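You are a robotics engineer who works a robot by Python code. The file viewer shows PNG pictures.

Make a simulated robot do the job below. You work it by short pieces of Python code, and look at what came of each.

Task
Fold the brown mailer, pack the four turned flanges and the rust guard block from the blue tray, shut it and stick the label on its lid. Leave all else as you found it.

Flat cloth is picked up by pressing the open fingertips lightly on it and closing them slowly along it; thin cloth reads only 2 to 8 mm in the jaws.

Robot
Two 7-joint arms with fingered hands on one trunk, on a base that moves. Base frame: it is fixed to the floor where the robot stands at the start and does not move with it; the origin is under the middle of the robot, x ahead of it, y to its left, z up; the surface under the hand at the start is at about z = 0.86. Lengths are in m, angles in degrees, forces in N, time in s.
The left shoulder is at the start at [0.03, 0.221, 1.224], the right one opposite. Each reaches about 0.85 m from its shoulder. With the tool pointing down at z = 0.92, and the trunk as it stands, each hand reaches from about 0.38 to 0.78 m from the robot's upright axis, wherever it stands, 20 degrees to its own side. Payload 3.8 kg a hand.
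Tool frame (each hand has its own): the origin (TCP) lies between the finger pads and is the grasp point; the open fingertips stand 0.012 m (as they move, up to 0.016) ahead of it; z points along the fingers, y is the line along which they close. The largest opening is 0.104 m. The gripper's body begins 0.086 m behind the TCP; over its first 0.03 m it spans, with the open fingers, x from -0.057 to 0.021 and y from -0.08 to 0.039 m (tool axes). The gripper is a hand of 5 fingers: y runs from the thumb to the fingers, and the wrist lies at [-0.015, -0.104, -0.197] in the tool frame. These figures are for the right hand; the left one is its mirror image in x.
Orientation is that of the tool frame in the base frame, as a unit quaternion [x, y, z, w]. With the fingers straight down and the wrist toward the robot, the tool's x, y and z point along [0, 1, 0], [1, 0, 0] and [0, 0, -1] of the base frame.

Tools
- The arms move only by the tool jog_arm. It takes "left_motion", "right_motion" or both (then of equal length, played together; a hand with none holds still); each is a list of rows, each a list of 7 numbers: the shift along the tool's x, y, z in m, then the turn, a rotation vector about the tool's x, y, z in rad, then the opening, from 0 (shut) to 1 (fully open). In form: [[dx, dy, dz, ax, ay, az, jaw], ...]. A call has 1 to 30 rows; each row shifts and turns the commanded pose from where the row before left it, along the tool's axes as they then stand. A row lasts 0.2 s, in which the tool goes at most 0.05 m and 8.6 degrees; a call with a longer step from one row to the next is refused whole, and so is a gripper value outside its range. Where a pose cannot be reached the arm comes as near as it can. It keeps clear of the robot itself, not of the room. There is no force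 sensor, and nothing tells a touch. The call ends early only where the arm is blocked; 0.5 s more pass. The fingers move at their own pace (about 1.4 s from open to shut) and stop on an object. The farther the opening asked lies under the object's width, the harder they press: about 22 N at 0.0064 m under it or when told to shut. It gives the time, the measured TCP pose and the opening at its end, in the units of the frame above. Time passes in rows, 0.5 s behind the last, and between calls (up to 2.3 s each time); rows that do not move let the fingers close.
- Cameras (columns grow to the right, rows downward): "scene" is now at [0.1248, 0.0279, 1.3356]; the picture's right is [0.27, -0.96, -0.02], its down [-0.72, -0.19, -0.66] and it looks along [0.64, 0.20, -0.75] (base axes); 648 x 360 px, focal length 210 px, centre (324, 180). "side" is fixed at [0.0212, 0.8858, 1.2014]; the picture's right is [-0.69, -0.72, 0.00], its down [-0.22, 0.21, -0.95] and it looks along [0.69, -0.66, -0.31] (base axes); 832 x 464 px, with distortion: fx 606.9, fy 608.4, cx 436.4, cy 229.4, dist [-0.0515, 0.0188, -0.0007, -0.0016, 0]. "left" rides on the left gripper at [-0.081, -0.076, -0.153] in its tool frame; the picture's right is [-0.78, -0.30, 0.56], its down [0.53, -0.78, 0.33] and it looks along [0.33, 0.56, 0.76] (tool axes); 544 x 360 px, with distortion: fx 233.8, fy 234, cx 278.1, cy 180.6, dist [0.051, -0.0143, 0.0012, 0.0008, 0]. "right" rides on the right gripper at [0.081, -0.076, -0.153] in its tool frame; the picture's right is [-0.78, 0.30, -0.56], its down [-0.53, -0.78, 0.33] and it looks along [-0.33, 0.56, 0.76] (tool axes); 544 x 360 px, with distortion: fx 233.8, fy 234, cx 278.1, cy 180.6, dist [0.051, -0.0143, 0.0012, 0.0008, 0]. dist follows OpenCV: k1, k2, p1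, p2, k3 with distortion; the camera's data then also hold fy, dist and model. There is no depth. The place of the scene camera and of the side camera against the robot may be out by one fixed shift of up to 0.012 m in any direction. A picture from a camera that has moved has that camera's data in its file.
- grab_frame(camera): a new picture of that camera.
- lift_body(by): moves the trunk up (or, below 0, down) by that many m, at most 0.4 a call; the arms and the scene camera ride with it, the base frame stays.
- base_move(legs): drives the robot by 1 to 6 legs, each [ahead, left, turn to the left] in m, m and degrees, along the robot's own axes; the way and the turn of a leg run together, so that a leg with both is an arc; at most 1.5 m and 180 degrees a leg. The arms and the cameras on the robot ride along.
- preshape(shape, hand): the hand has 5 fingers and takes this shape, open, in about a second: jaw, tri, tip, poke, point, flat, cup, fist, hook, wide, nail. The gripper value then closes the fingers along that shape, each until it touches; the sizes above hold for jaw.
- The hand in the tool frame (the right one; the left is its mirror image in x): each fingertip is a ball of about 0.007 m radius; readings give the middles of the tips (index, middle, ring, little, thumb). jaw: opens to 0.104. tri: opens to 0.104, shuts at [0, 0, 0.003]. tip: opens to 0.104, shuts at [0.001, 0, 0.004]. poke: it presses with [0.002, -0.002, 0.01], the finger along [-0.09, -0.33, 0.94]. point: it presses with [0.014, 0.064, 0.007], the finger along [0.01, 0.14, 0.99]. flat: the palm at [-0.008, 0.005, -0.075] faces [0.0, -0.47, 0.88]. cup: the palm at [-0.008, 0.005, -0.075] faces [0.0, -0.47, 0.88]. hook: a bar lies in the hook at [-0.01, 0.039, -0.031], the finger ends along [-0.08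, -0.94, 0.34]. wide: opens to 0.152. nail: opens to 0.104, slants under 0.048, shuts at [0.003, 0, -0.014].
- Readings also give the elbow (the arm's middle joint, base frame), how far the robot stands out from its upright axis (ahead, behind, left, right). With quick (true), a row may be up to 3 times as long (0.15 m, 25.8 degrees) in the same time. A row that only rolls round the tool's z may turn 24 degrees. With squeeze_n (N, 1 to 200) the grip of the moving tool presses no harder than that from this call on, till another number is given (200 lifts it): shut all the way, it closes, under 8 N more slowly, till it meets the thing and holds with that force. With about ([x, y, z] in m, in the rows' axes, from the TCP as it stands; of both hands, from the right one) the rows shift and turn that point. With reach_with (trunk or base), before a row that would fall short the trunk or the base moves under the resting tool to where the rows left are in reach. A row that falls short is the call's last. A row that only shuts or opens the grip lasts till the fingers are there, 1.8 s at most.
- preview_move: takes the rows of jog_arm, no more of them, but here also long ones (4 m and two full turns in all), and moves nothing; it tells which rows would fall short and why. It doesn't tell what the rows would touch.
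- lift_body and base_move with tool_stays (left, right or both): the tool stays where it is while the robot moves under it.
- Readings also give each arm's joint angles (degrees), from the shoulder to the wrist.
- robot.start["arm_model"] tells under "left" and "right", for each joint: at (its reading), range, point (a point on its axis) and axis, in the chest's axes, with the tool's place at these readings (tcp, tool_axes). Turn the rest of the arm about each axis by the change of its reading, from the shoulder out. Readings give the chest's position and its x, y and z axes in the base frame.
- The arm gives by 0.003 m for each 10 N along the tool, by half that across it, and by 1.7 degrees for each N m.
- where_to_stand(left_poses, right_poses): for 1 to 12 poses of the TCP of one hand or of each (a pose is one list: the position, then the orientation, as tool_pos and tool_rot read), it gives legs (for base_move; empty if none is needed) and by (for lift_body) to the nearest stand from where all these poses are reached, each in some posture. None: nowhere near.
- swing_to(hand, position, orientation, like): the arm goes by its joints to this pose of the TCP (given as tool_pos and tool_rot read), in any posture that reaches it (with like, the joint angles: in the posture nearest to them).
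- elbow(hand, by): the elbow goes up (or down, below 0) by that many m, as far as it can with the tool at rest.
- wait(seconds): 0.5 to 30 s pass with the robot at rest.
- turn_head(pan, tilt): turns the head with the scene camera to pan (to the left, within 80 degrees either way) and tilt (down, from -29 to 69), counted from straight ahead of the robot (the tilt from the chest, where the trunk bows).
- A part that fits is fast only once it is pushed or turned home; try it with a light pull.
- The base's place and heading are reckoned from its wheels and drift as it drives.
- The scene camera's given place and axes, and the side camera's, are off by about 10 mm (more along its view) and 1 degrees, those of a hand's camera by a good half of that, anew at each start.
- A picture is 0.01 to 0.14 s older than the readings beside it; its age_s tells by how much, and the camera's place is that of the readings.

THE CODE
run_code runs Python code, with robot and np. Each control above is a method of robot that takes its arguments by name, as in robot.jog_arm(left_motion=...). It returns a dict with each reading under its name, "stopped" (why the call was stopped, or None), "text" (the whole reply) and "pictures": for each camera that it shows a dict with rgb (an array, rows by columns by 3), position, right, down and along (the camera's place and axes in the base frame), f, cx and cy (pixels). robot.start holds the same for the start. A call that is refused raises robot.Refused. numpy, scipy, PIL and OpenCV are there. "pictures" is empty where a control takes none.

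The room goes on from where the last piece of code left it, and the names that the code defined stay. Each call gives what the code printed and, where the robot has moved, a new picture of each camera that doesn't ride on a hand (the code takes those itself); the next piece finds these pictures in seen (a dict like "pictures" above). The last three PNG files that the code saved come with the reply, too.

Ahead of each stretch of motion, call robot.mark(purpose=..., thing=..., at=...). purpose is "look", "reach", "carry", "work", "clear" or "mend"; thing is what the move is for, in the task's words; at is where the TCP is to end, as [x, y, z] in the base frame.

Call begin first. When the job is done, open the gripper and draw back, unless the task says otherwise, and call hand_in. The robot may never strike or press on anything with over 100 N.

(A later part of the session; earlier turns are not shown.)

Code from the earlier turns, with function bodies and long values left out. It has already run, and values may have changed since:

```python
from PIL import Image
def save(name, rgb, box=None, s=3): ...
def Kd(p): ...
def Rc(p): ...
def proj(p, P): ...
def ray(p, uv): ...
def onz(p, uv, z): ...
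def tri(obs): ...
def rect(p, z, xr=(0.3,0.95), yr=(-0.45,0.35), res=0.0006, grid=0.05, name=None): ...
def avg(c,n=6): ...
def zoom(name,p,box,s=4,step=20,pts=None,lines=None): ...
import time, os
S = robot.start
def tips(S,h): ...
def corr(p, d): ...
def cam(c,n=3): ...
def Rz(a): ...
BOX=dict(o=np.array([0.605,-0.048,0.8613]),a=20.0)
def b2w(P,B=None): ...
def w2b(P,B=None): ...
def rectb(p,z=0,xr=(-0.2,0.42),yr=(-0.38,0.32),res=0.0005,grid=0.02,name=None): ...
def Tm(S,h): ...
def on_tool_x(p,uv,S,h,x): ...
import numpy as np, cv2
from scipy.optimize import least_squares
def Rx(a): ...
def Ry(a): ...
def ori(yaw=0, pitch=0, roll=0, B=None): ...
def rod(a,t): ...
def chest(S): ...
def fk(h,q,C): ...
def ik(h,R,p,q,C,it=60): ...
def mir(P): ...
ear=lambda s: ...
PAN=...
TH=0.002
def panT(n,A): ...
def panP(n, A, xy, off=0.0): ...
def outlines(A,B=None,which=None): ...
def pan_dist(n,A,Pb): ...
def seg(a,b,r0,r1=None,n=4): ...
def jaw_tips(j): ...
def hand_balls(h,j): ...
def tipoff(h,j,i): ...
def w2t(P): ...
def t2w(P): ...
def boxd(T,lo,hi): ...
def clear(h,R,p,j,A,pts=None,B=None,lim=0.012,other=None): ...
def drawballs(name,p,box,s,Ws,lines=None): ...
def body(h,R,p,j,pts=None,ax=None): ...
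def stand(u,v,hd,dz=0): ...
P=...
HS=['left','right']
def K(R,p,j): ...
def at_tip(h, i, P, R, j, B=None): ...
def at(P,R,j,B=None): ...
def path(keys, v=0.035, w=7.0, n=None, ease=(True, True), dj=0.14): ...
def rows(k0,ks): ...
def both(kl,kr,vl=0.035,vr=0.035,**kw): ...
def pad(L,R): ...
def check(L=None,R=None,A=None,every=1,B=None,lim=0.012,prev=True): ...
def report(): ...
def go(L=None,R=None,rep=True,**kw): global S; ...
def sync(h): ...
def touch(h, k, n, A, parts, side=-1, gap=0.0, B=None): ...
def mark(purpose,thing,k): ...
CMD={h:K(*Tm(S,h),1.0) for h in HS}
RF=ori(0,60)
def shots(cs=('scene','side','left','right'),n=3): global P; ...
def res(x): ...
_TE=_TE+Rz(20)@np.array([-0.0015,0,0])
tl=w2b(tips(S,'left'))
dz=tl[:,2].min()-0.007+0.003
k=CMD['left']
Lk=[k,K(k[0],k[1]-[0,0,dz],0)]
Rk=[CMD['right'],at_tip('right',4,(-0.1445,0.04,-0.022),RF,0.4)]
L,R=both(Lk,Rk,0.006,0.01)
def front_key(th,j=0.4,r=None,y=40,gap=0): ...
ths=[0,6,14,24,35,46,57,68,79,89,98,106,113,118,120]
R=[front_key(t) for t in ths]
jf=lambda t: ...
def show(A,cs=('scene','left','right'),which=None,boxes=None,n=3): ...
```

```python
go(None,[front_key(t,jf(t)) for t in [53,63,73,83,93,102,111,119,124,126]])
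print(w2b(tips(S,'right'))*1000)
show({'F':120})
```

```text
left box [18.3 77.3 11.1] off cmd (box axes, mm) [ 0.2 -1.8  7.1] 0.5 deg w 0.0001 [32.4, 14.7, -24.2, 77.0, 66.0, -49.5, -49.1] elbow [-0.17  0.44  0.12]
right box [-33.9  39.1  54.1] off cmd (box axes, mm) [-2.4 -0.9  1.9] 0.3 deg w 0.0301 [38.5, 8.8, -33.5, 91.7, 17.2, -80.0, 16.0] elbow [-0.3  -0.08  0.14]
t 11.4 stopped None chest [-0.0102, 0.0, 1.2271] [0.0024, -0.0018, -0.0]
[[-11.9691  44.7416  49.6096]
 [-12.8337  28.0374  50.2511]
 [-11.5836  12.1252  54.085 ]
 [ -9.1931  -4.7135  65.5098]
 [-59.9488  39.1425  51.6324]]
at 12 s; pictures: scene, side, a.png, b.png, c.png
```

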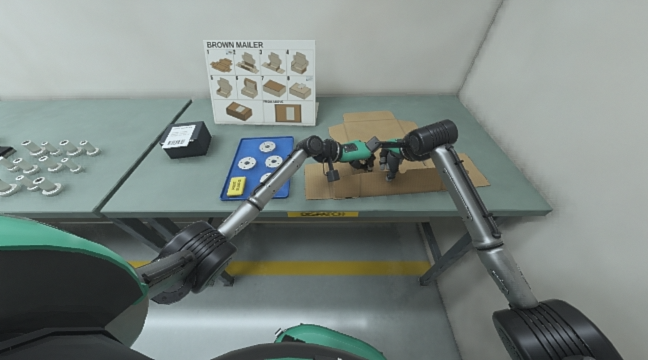

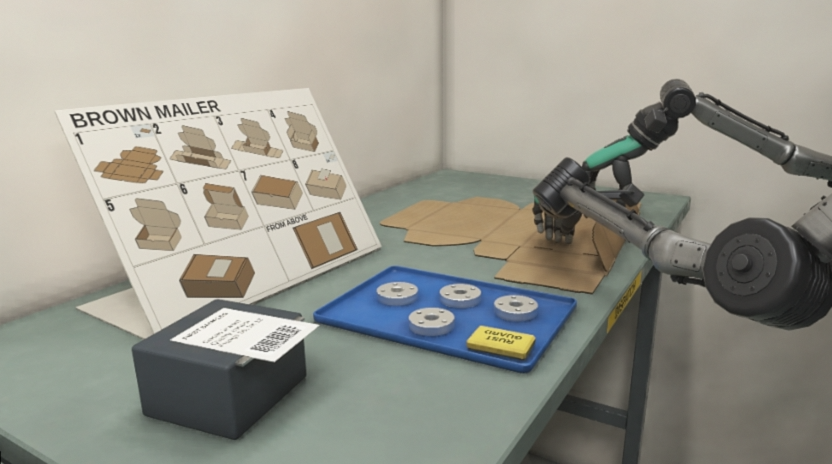

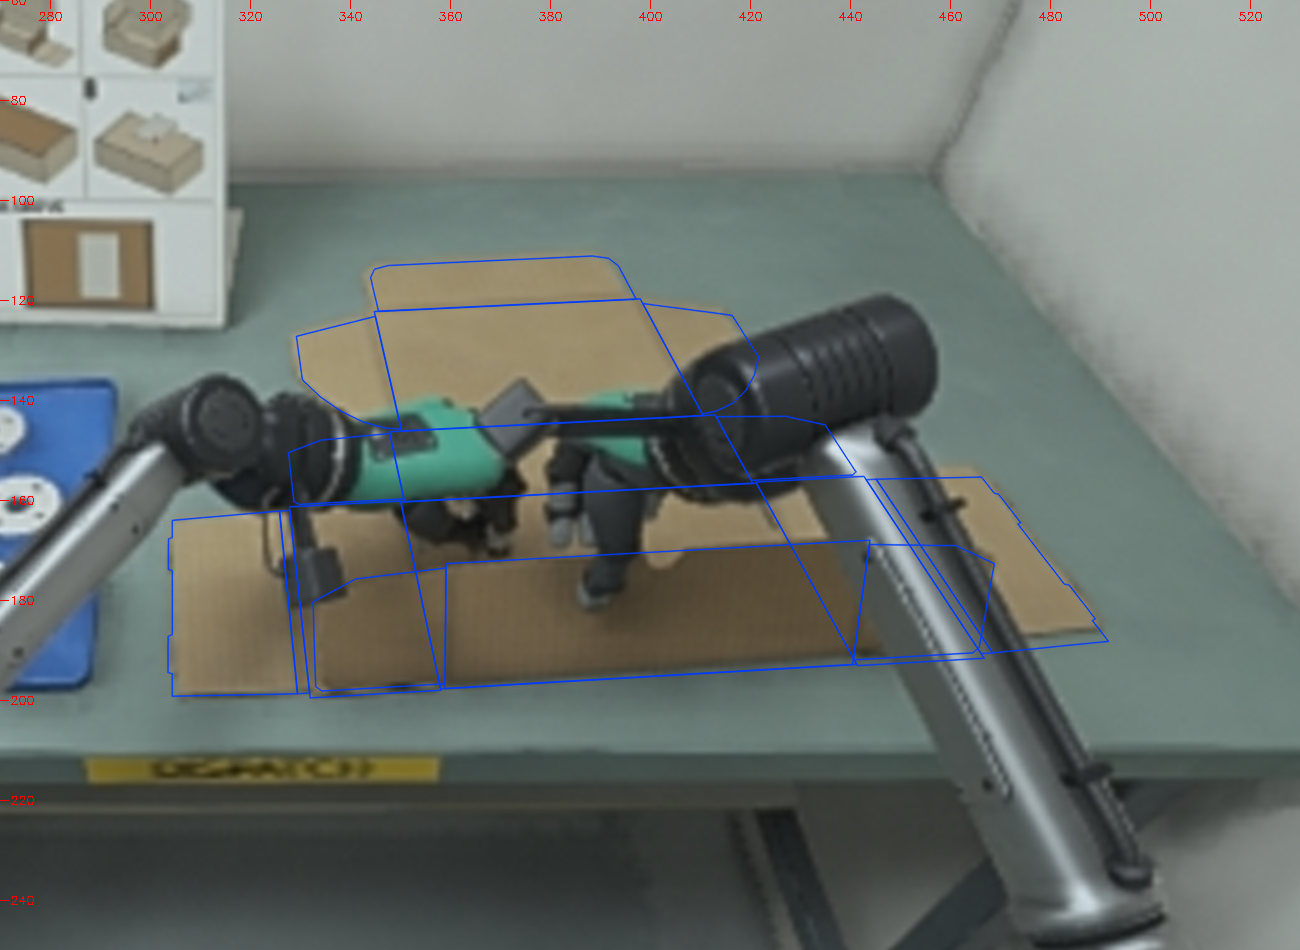

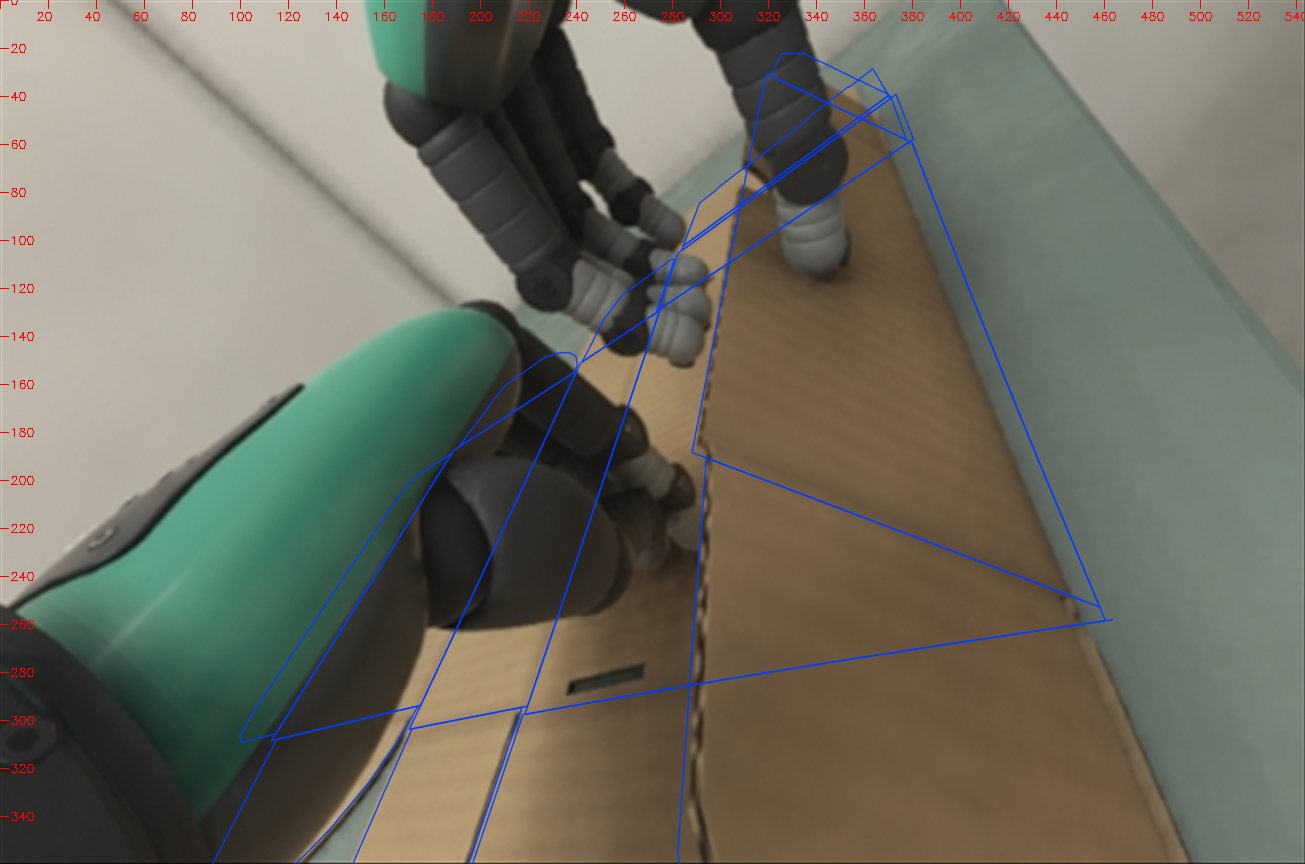

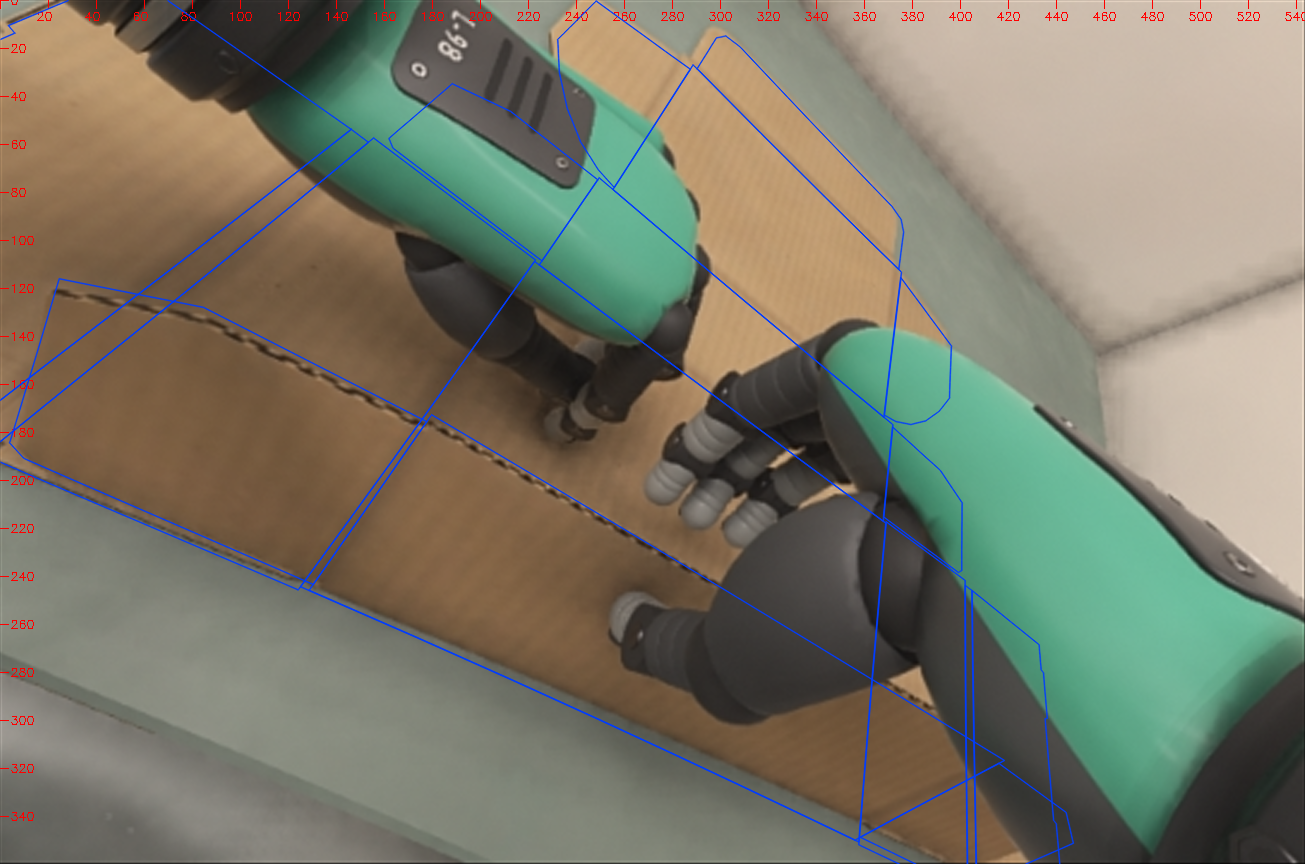

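```python
lib3=r'''
from matplotlib.path import Path as MPath
'''
try:
    exec(lib3); print('mpl ok')
except Exception as e: print(e)
lib3=r'''
from scipy.ndimage import map_coordinates, gaussian_filter
def RB(B): return Rz(B['a'])@Ry(B.get('p',0))@Rx(B.get('r',0))
def b2w(P,B=None):
    B=B or BOX; return np.array(P,float)@RB(B).T+B['o']
def w2b(P,B=None):
    B=B or BOX; return (np.array(P,float)-B['o'])@RB(B)
def inpoly(xy,poly):
    poly=np.array(poly,float); x,y=xy[:,0:1],xy[:,1:2]; x0,y0=poly[:,0],poly[:,1]; x1,y1=np.roll(x0,-1),np.roll(y0,-1)
    c=((y0>y)!=(y1>y))&(x<(x1-x0)*(y-y0)/np.where(y1==y0,1e-9,y1-y0)+x0)
    return c.sum(1)%2==1
EP={}
for n in PAN:
    o=np.array(PAN[n][3],float); pts=[]
    for a,b in zip(o,np.roll(o,-1,0)):
        l=np.linalg.norm(b-a)
        if l<9: continue
        m=max(1,int(l/8))
        for s in (np.arange(m)+0.5)/m: pts.append(np.r_[a+(b-a)*s,(b-a)/l])
    EP[n]=np.array(pts)
def robot_balls():
    Ws=[]
    for h in HS:
        R,p=Tm(S,h); pts=fk(h,S[h+'_joint angles'],chest(S))[2]
        W=body(h,R,p,np.clip(S[h+'_grip_width']/0.104,0,1),pts)[0]; T=tips(S,h)
        ex=seg(pts[5],pts[4],0.035,0.033,10)+[np.r_[t,0.009] for t in T]+[np.r_[pts[3],0.08]]
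        for t,x in zip(T,(0.006,-0.011,-0.028,-0.043)): ex+=seg(t,p+R@np.array([x*(1 if h=='right' else -1),0.026,-0.08]),0.009,0.011,7)
        Ws.append(np.r_[W,ex])
    return np.concatenate(Ws)
def visible(p,X,own,A,B,W):
    o=np.array(p['position']); d=X-o; L=np.linalg.norm(d,axis=1); u=d/L[:,None]; vis=np.ones(len(X),bool)
    Wk=W[np.linalg.norm(W[:,:3]-o,axis=1)>W[:,3]+0.015]
    c=Wk[:,:3]-o; t=u@c.T; dd=np.sqrt(np.maximum((c**2).sum(1)-t**2,0))
    vis&=~((dd<Wk[:,3]+0.004)&(t>0)&(t<L[:,None]+0.005)).any(1)
    ob=w2b(o,B); Xb=w2b(X,B)
    for n in PAN:
        R,t=panT(n,A); a=(ob-t)@R; b=(Xb-t)@R; den=b[:,2]-a[2]; s=(-TH/2-a[2])/np.where(abs(den)<1e-9,1e-9,den)
        hit=(s>0)&((1-s)*L>0.004)&(own!=n)
        vis&=~(hit&inpoly((a[:2]+(b[:,:2]-a[:2])*s[:,None])*1000,PAN[n][3]))
    uv=proj(p,X); H,Wd=p['rgb'].shape[:2]
    return vis&(uv[:,0]>3)&(uv[:,0]<Wd-4)&(uv[:,1]>3)&(uv[:,1]<H-4)
def edge_pts(A,B,use):
    X=[];X2=[];own=[]
    for n in use:
        e=EP[n]; X.append(panP(n,A,e[:,:2])); X2.append(panP(n,A,e[:,:2]+e[:,2:])); own+=[n]*len(e)
    return b2w(np.concatenate(X),B),b2w(np.concatenate(X2),B),np.array(own)
def fit(A,free,B=None,pose='xya',wins=(10,7,5,4,3,2.5),use=None,cs=None,verbose=True):
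    A=dict(A); B=dict(B or BOX); W=robot_balls(); use=use or list(PAN); cs=cs or list(P)
    ims={c:gaussian_filter(P[c]['rgb'].astype(float),(0.6,0.6,0)) for c in cs}
    def unpack(x):
        B2=dict(B); o=B['o'].copy(); A2=dict(A)
        for k,v in zip(pose,x):
            if k in 'xyz': o['xyz'.index(k)]+=v/1000
            else: B2[k]=B.get(k,0)+v
        B2['o']=o
        for k,v in zip(free,x[len(pose):]): A2[k]=A.get(k,0)+v
        return A2,B2
    x=np.zeros(len(pose)+len(free))
    for wmm in wins:
        A2,B2=unpack(x); X,X2,own=edge_pts(A2,B2,use); M=[]
        for c in cs:
            p=P[c]; v=np.where(visible(p,X,own,A2,B2,W))[0]
            if not len(v): continue
            uv=proj(p,X[v]); t=proj(p,X2[v])-uv; t/=np.linalg.norm(t,axis=1,keepdims=True)+1e-9; nn=np.c_[-t[:,1],t[:,0]]
            sc=p['f']/((X[v]-p['position'])@p['along'])/1000
            w=np.maximum(wmm*sc,1.5); s=np.linspace(-1,1,31)[None,:]*w[:,None]
            def samp(ds):
                out=0
                for dt in (-1,0,1):
                    q=uv[:,None,:]+nn[:,None,:]*(s+ds)[...,None]+t[:,None,:]*dt
                    out=out+np.stack([map_coordinates(ims[c][...,k],[q[...,1],q[...,0]],order=1,mode='nearest') for k in range(3)],-1)
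                return out/3
            a,b=samp(0.8),samp(-0.8); g=np.linalg.norm(a-b,axis=-1)
            a2,b2=samp(2.2),samp(-2.2); brown=lambda z:(z[...,0]-z[...,2])/(z.sum(-1)+1)>0.085
            g=g*(brown(a2)|brown(b2))
            k=(g*np.exp(-0.7*(s/w[:,None])**2)).argmax(1); i=np.arange(len(v)); ok=(g[i,k]>7)&(k>0)&(k<30)
            M.append((p,v[ok],(uv+nn*s[i,k][:,None])[ok],nn[ok],np.maximum(sc[ok],0.6),np.sqrt(np.minimum(g[i,k][ok]/20,1))))
        def res(x):
            A2,B2=unpack(x); X=edge_pts(A2,B2,use)[0]
            return np.concatenate([((proj(p,X[v])-q)*nn).sum(1)/sc*wt for p,v,q,nn,sc,wt in M if len(v)]+[x/15])
        sol=least_squares(res,x,loss='cauchy',f_scale=max(wmm/4,0.8),max_nfev=8); x=sol.x
    A2,B2=unpack(x); sd=np.sqrt(np.diag(np.linalg.pinv(sol.jac.T@sol.jac)))
    if verbose:
        print('fit table',(w2t(B2['o'])*1000).round(1),'a %.1f p %.1f r %.1f'%(B2['a'],B2.get('p',0),B2.get('r',0)),' '.join('%s=%.1f(%.1f)'%(k,A2[k],s) for k,s in zip(free,sd[len(pose):])),'n',[len(m[1]) for m in M],'med %.2f'%np.median(abs(sol.fun)))
    return A2,B2
VB=dict(scene=((270,40,550,250),4.6),side=((380,40,780,340),3.2),left=((0,0,544,360),2.2),right=((0,0,544,360),2.2))
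def draw(A,B=None,cs=('scene','left','right'),boxes=None):
    B=B or BOX; bx=dict(VB); bx.update(boxes or {}); W=robot_balls()
    for c,f in zip(cs,['a.png','b.png','c.png','d.png']):
        box,s=bx[c]; zoom(f,P[c],box,s); 
        if A is None: continue
        im=np.array(Image.open(f)); X,_,own=edge_pts(A,B,list(PAN)); v=visible(P[c],X,own,A,B,W)
        for q in proj(P[c],X[v]): cv2.circle(im,(int(round((q[0]-box[0])*s)),int(round((q[1]-box[1])*s))),2,(0,40,255),-1)
        Image.fromarray(im).save(f)
'''
open('lib3.py','w').write(lib3); exec(lib3)
shots()
t0=time.time()
A,Bf=fit({'F':115},['F','B','OL','OR'],pose='xyazpr'); print(time.time()-t0)
draw(A,Bf)
```

```text
No module named 'matplotlib'
fit table [138.4   8.6   1. ] a 21.5 p -0.3 r 0.6 F=117.4(0.4) B=-0.1(0.2) OL=0.0(0.2) OR=1.0(0.3) n [273, 454, 177, 272] med 0.55
4.884976625442505
at 12 s; pictures: a.png, b.png, c.png
```

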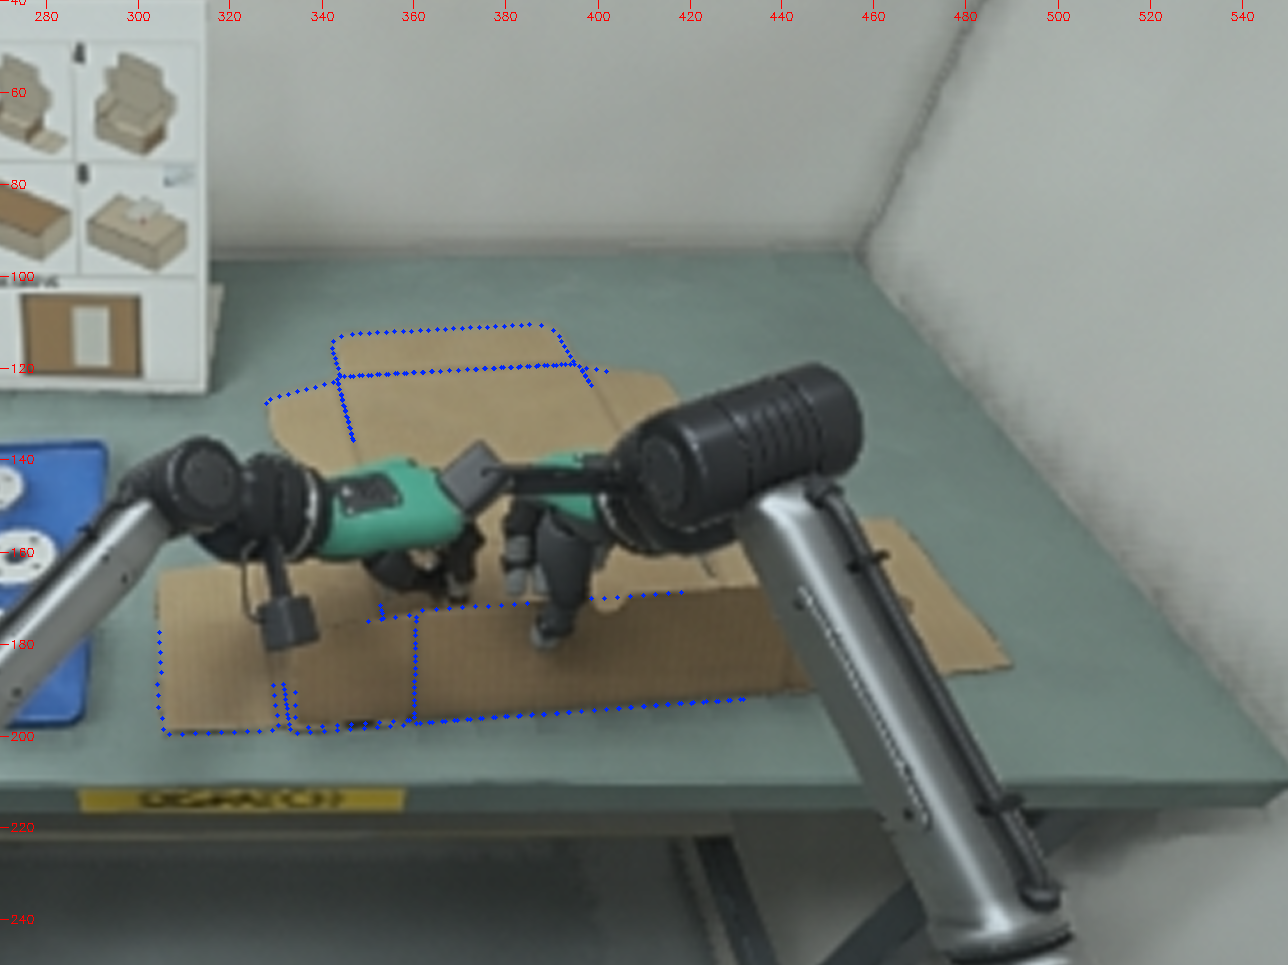

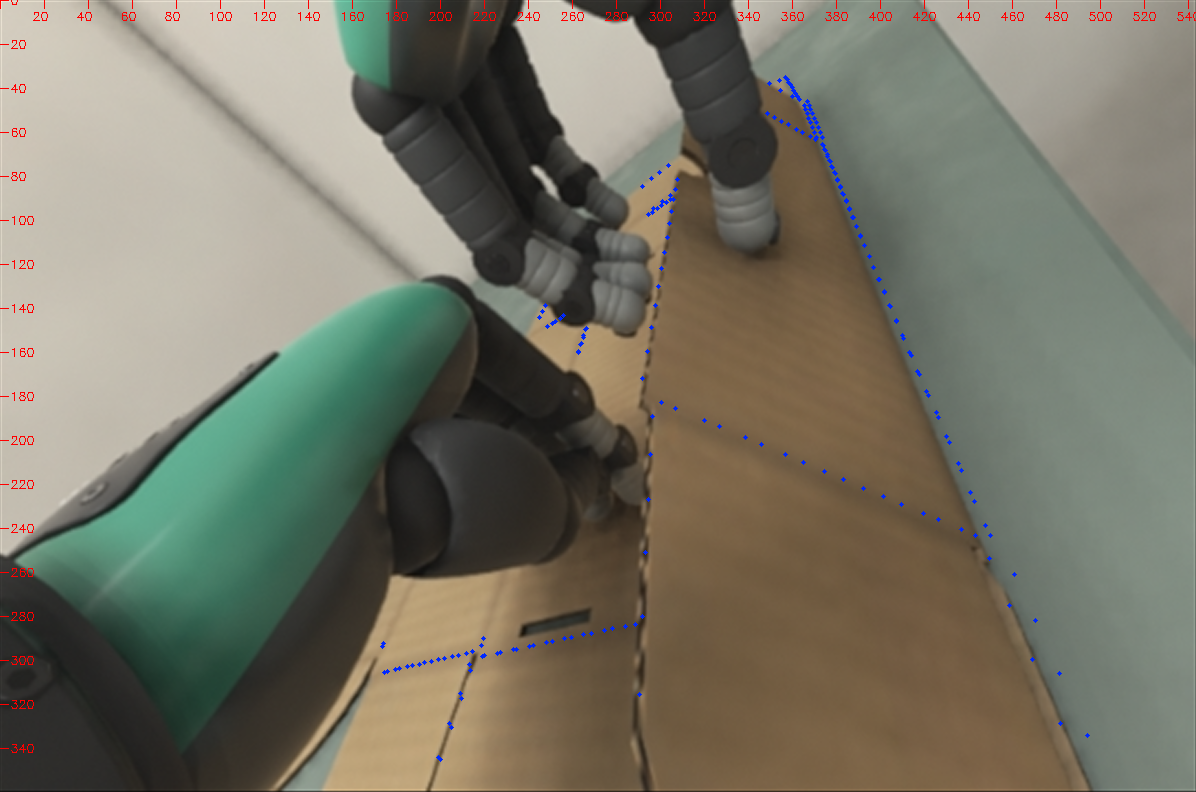

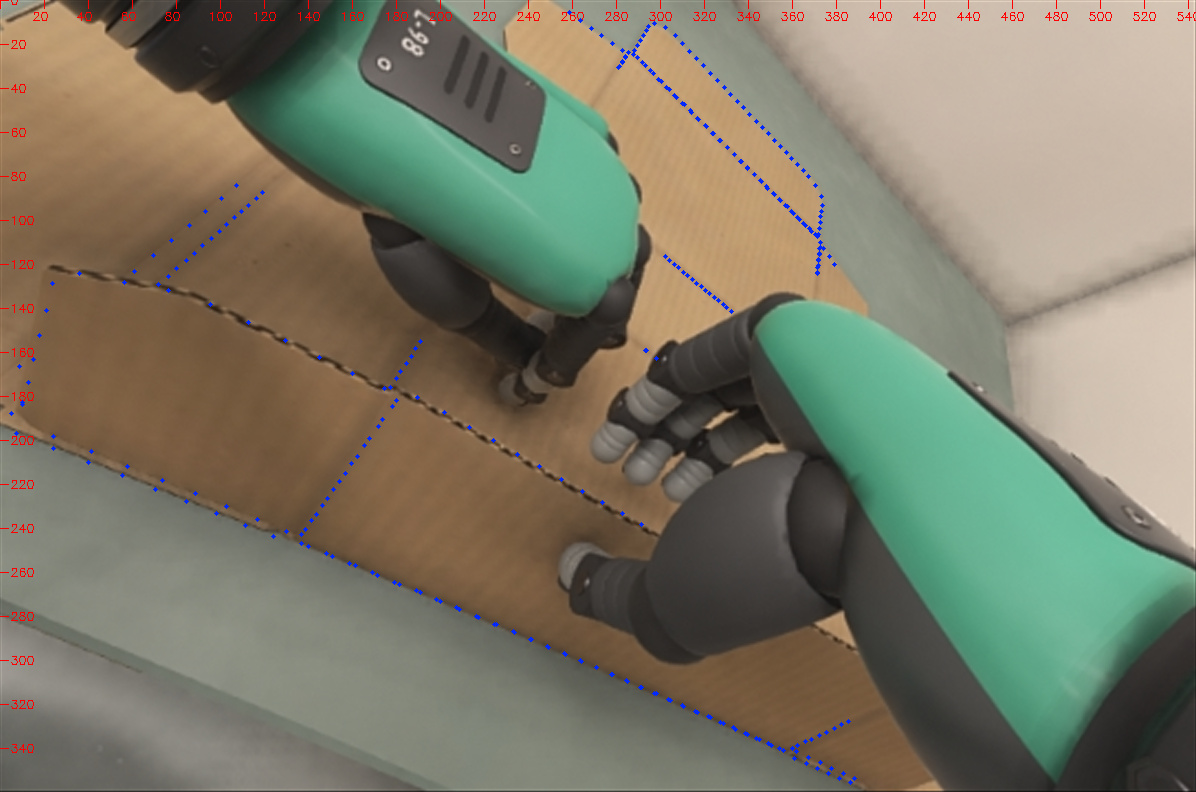

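```python
BOX['o']=np.r_[Bf['o'][:2],0.863]; BOX['a']=Bf['a']
k1=at((-0.081,0.035,0.056),ori(0,3),0.38)
mark('reach','brown mailer: front wall',k1)
go(None,path([CMD['right'],k1],0.012))
shots()
A,Bf=fit({'F':90},['F'],wins=(16,12,8,5,4,3)); draw(A,Bf); print(w2b(tips(S,'right'))*1000)
```

```text
left box [15.9 78.1 11.1] off cmd (box axes, mm) [ 0.3 -1.8  7.1] 0.5 deg w 0.0001 [32.4, 14.7, -24.2, 77.0, 66.0, -49.6, -49.0] elbow [-0.17  0.44  0.13]
right box [-81.6  33.   58.1] off cmd (box axes, mm) [-0.6 -2.   2.1] 0.3 deg w 0.0385 [30.7, 16.5, -32.8, 105.9, 18.7, -79.7, 17.5] elbow [-0.34 -0.1   0.12]
t 13.4 stopped None chest [-0.0099, 0.0003, 1.2268] [0.0024, -0.0018, -0.0]
fit table [142.4   8.2   2.2] a 21.7 p 0.0 r 0.0 F=74.5(0.2) n [373, 465, 302, 274] med 0.61
[[ -55.305    39.1691   55.8761]
 [ -54.5444   22.0671   56.0535]
 [ -54.7452    7.255    59.1909]
 [ -52.958   -10.0961   71.543 ]
 [-107.8563   32.9621   53.3363]]
at 13 s; pictures: scene, side, a.png, b.png, c.png
```

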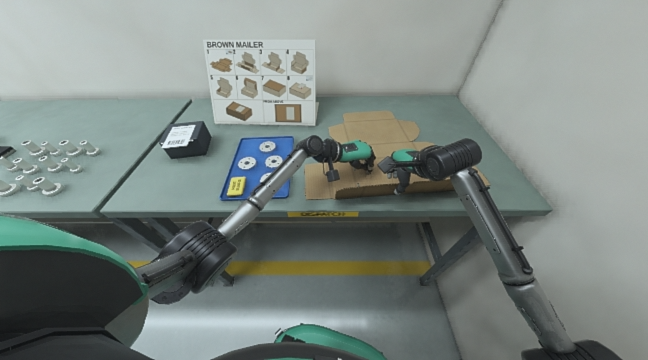

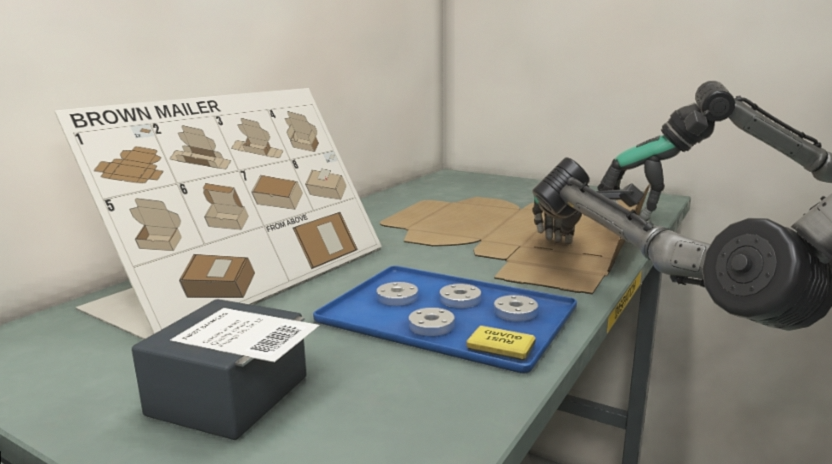

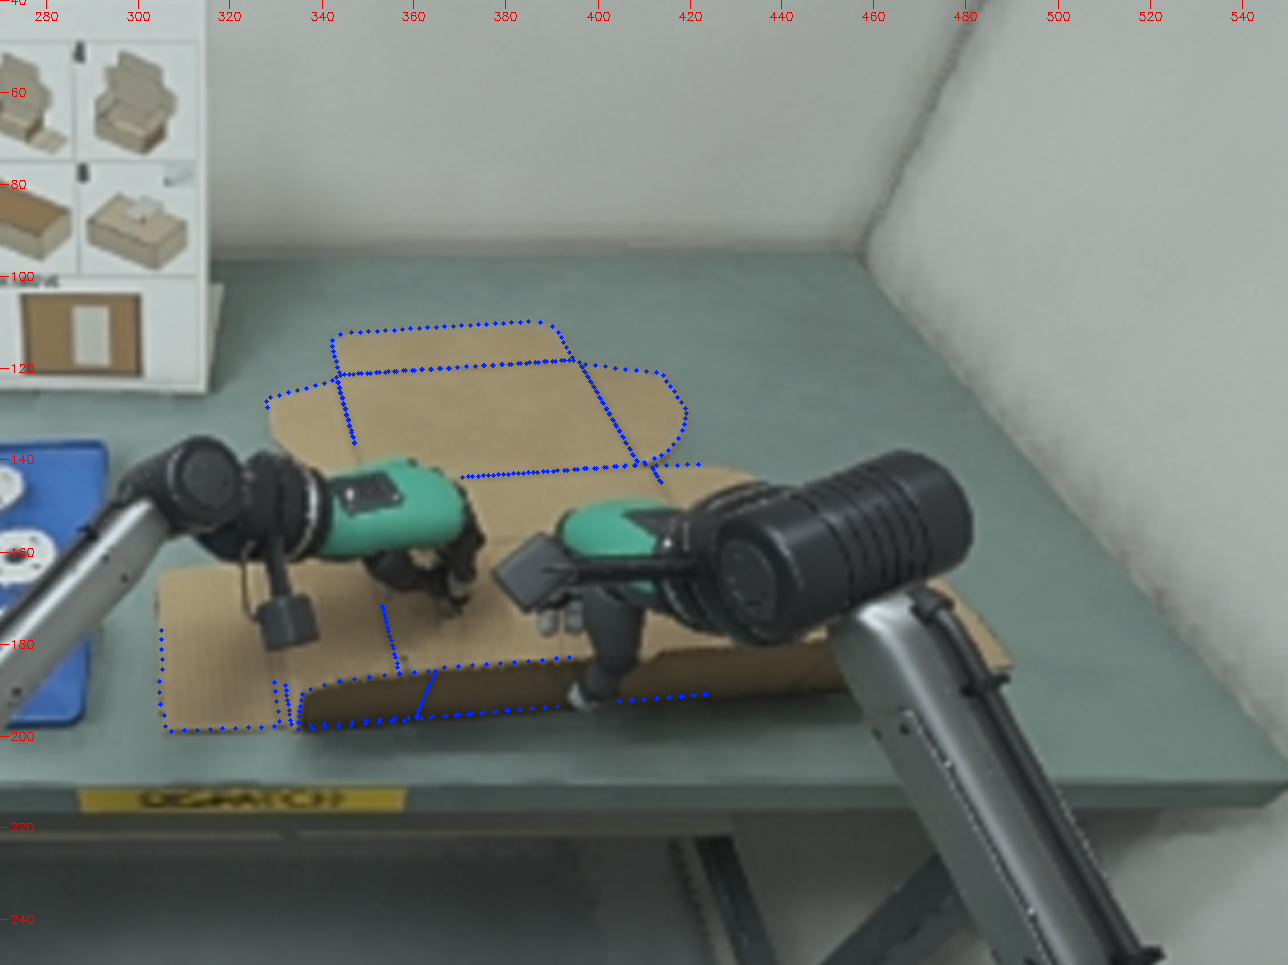

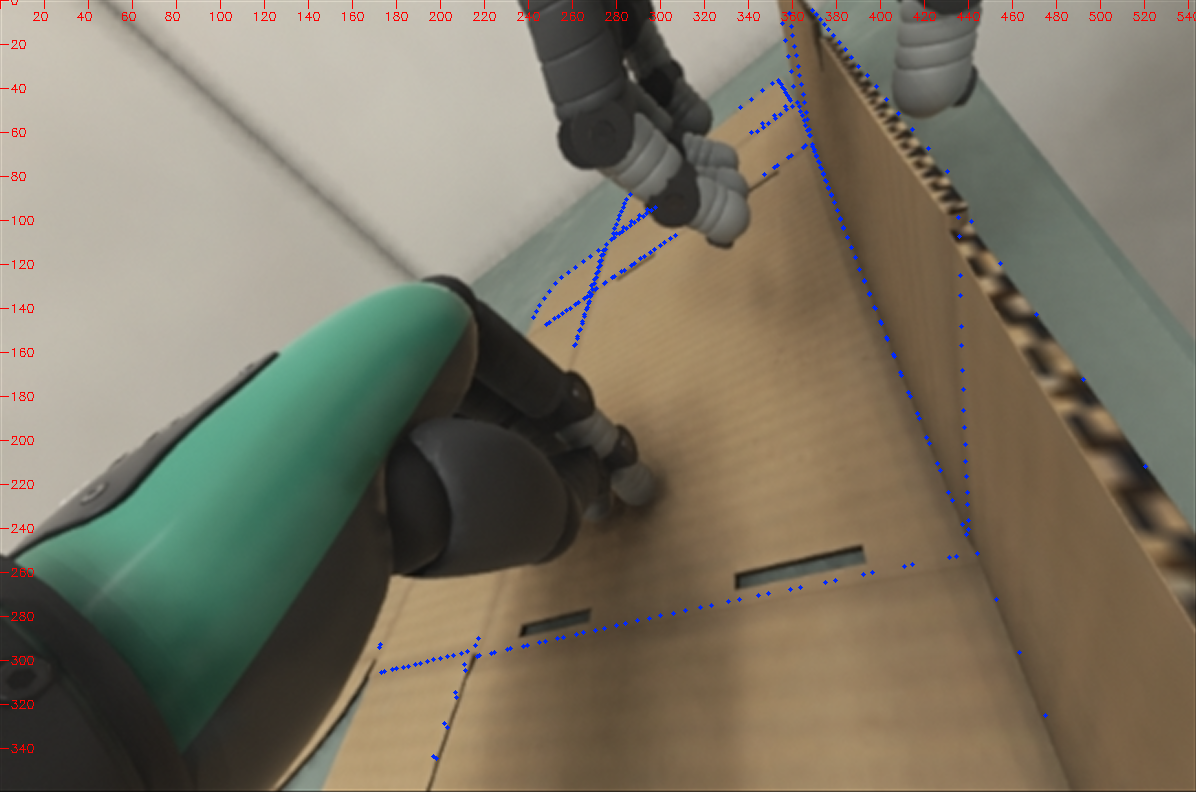

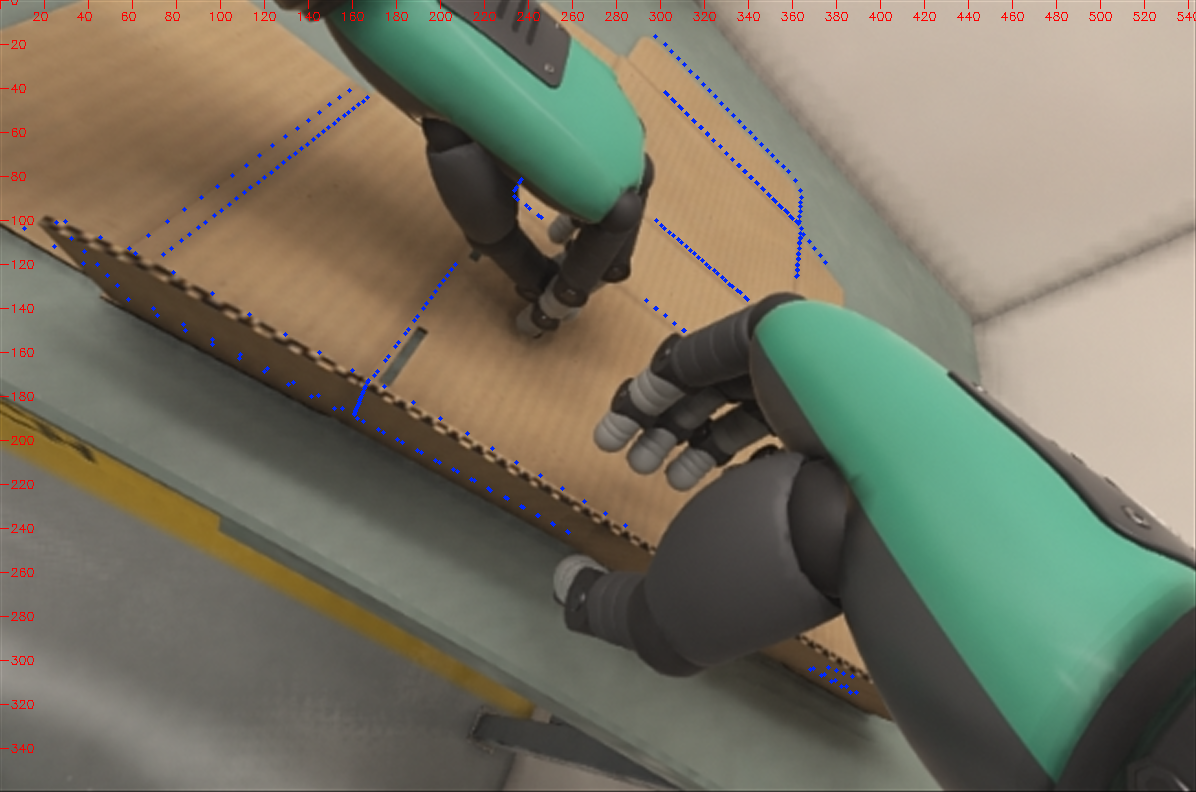

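```python
k=CMD['right']; k1=K(k[0],k[1],0.72)
mark('look','brown mailer: front wall',k1)
go(None,[k1])
import re
src=open('lib1.py').read()
def panT(n,A):
    par,hp,ha,_=PAN[n]
    if par is None: return np.eye(3),np.zeros(3)
    R,t=panT(par,A); c=np.array([hp[0]/1000,hp[1]/1000,HZ]); Ri=rod(np.array([ha[0],ha[1],0.]),np.radians(A.get(n,0)))
    return R@Ri,t+R@(c-Ri@c)
TH=0.0022; HZ=-TH/2
shots()
for HZ in (0,-TH/2):
    A,Bf=fit({'F':70},['F'],B=Bf,wins=(16,12,8,5,4,3))
draw(A,Bf); print(w2b(tips(S,'right'))*1000)
```

```text
left box [15.9 78.1 11.1] off cmd (box axes, mm) [ 0.3 -1.8  7.1] 0.5 deg w 0.0001 [32.4, 14.7, -24.2, 77.0, 66.0, -49.6, -49.0] elbow [-0.17  0.44  0.13]
right box [-81.5  33.3  57.8] off cmd (box axes, mm) [-0.5 -1.7  1.8] 0.4 deg w 0.0751 [30.8, 16.4, -32.8, 105.8, 18.7, -79.8, 17.4] elbow [-0.34 -0.1   0.12]
t 14.4 stopped None chest [-0.0098, 0.0004, 1.2268] [0.0024, -0.0018, -0.0]
fit table [142.9   8.    2.2] a 21.8 p 0.0 r 0.0 F=74.9(0.2) n [375, 462, 311, 256] med 0.62
fit table [142.4   8.1   2.2] a 21.7 p 0.0 r 0.0 F=74.5(0.2) n [375, 463, 297, 276] med 0.61
[[ -36.901    38.894    56.2689]
 [ -37.5055   21.9941   56.7658]
 [ -36.6742    6.5731   60.5491]
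 [ -39.6118   -8.771    73.1467]
 [-127.2697   33.2029   52.7806]]
at 14 s; pictures: scene, side, a.png, b.png, c.png
```

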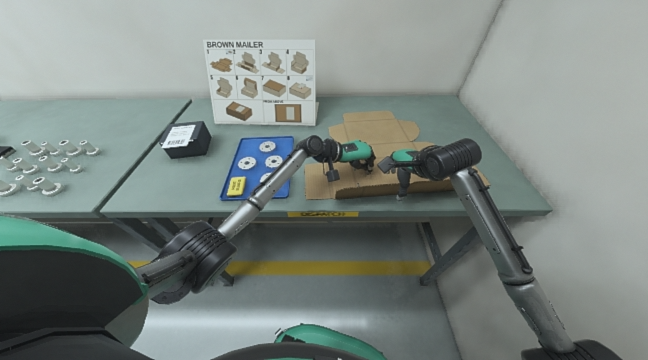

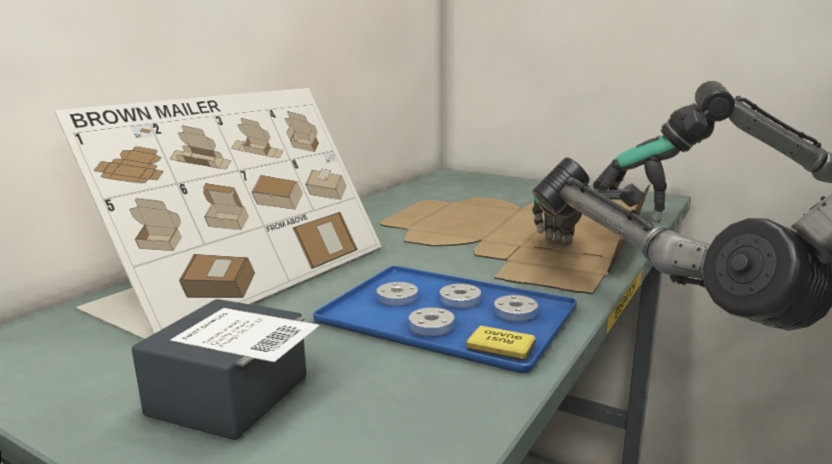

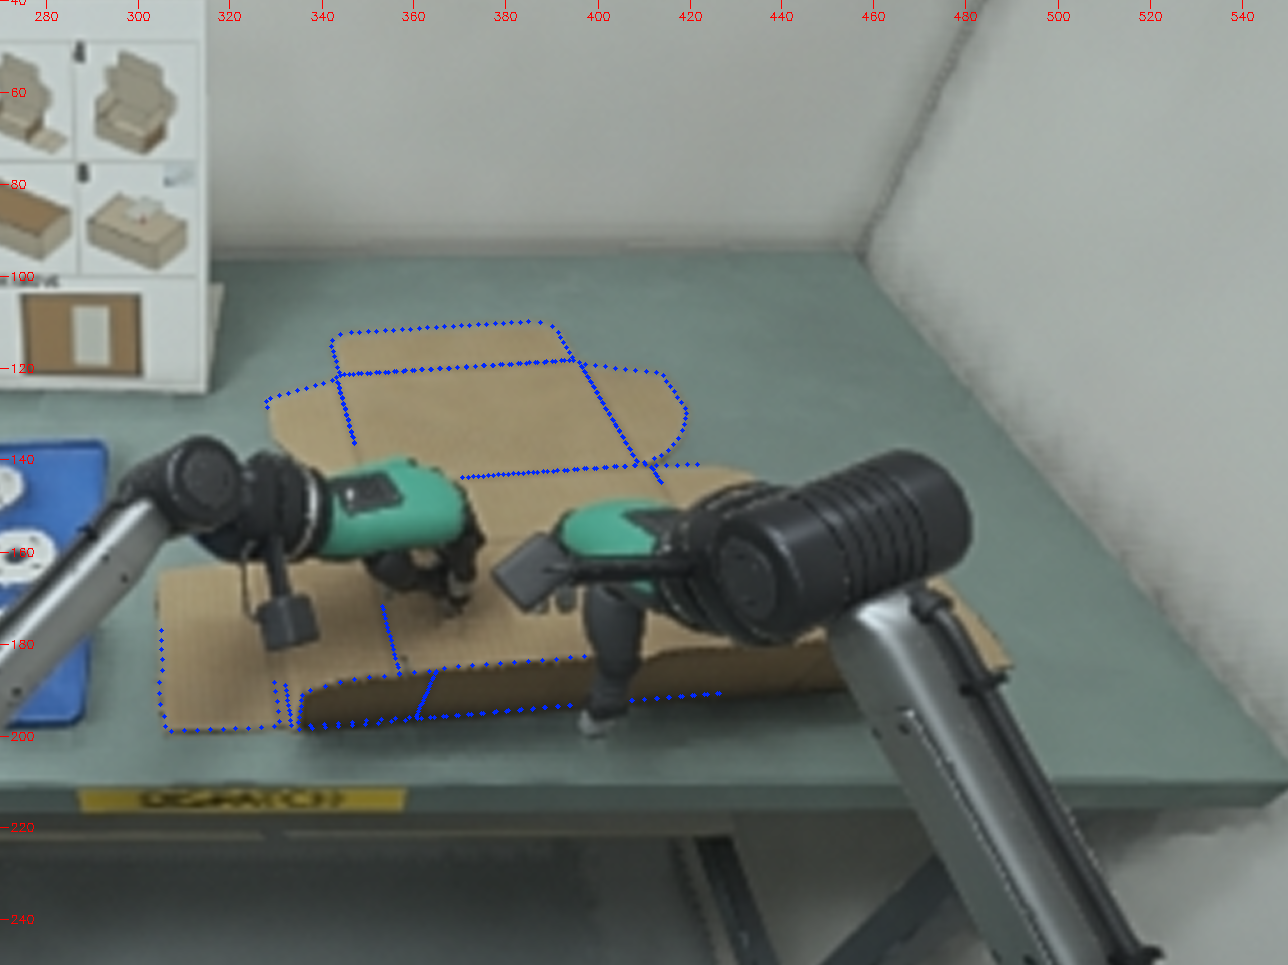

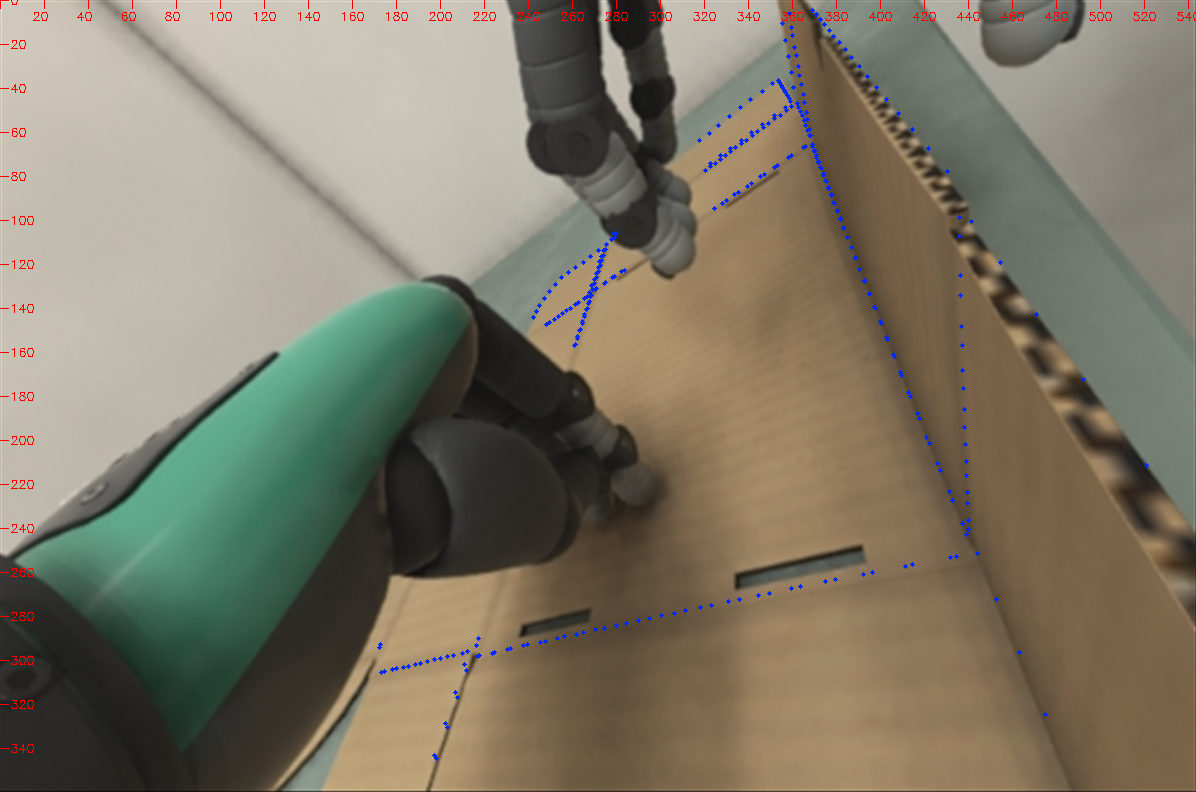

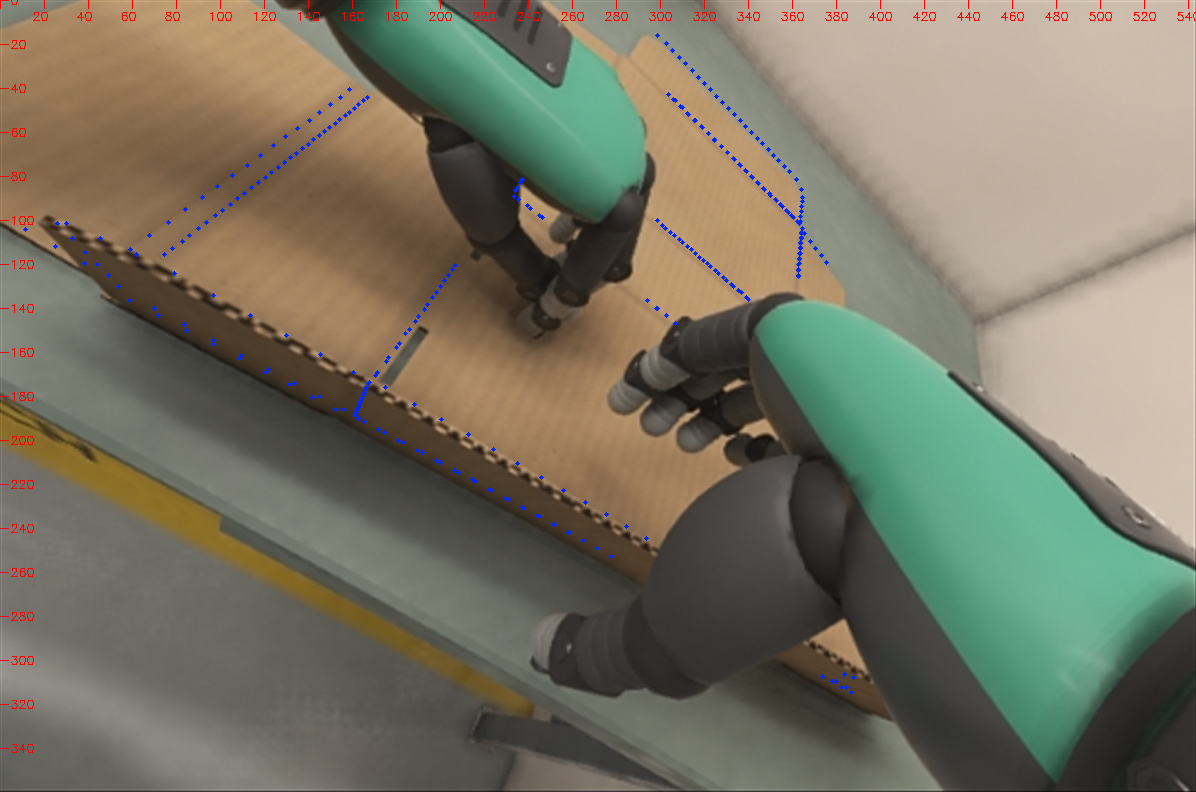

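```python
BOX['o']=np.r_[Bf['o'][:2],0.863]; BOX['a']=Bf['a']
ks=[front_key(t,j,y=30) for t,j in [(80,0.42),(100,0.28),(120,0.28),(137,0.28)]]
R1=path([CMD['right']]+ks,0.011)
kp=at((-0.0815,0.035,0.052),ori(0,3),0.25)
R2=path([R1[-1],front_key(115,0.28,y=32,gap=0.002),kp],0.014)
check(None,R1+R2,{'F':132},every=3,lim=0.0,prev=True)
```

```text
0 r [-84.  35.  59.] j0.68 [ 27.  18. -33. 109.  16. -73.  18.]  
3 r [-73.  30.  67.] j0.43 [ 19.  22. -31. 113.   9. -55.  20.]  
6 r [-50.  30.  60.] j0.28 [ 34.  16. -34. 100.  18. -72.  17.]  F/middle_tip -4, OTHER/index_tip 34
9 r [-26.  30.  48.] j0.28 [ 44.  11. -37.  85.  24. -78.  15.]  F/thumb_tip -1, OTHER/index 16
12 r [-37.  31.  57.] j0.28 [ 40.  16. -38.  94.  22. -74.  19.]  OTHER/index_tip 23
15 r [-75.  35.  55.] j0.26 [ 35.  21. -38. 103.  22. -76.  22.]  
16 r [-82.  35.  52.] j0.25 [ 35.  21. -39. 104.  23. -76.  22.]  
every row is in reach
right fingertips at the last pose, as now bent (base frame): [[0.563, -0.024, 0.915], [0.569, -0.04, 0.915], [0.576, -0.054, 0.919], [0.579, -0.069, 0.932], [0.482, -0.063, 0.911]]
at 14 s; pictures: scene, side
```

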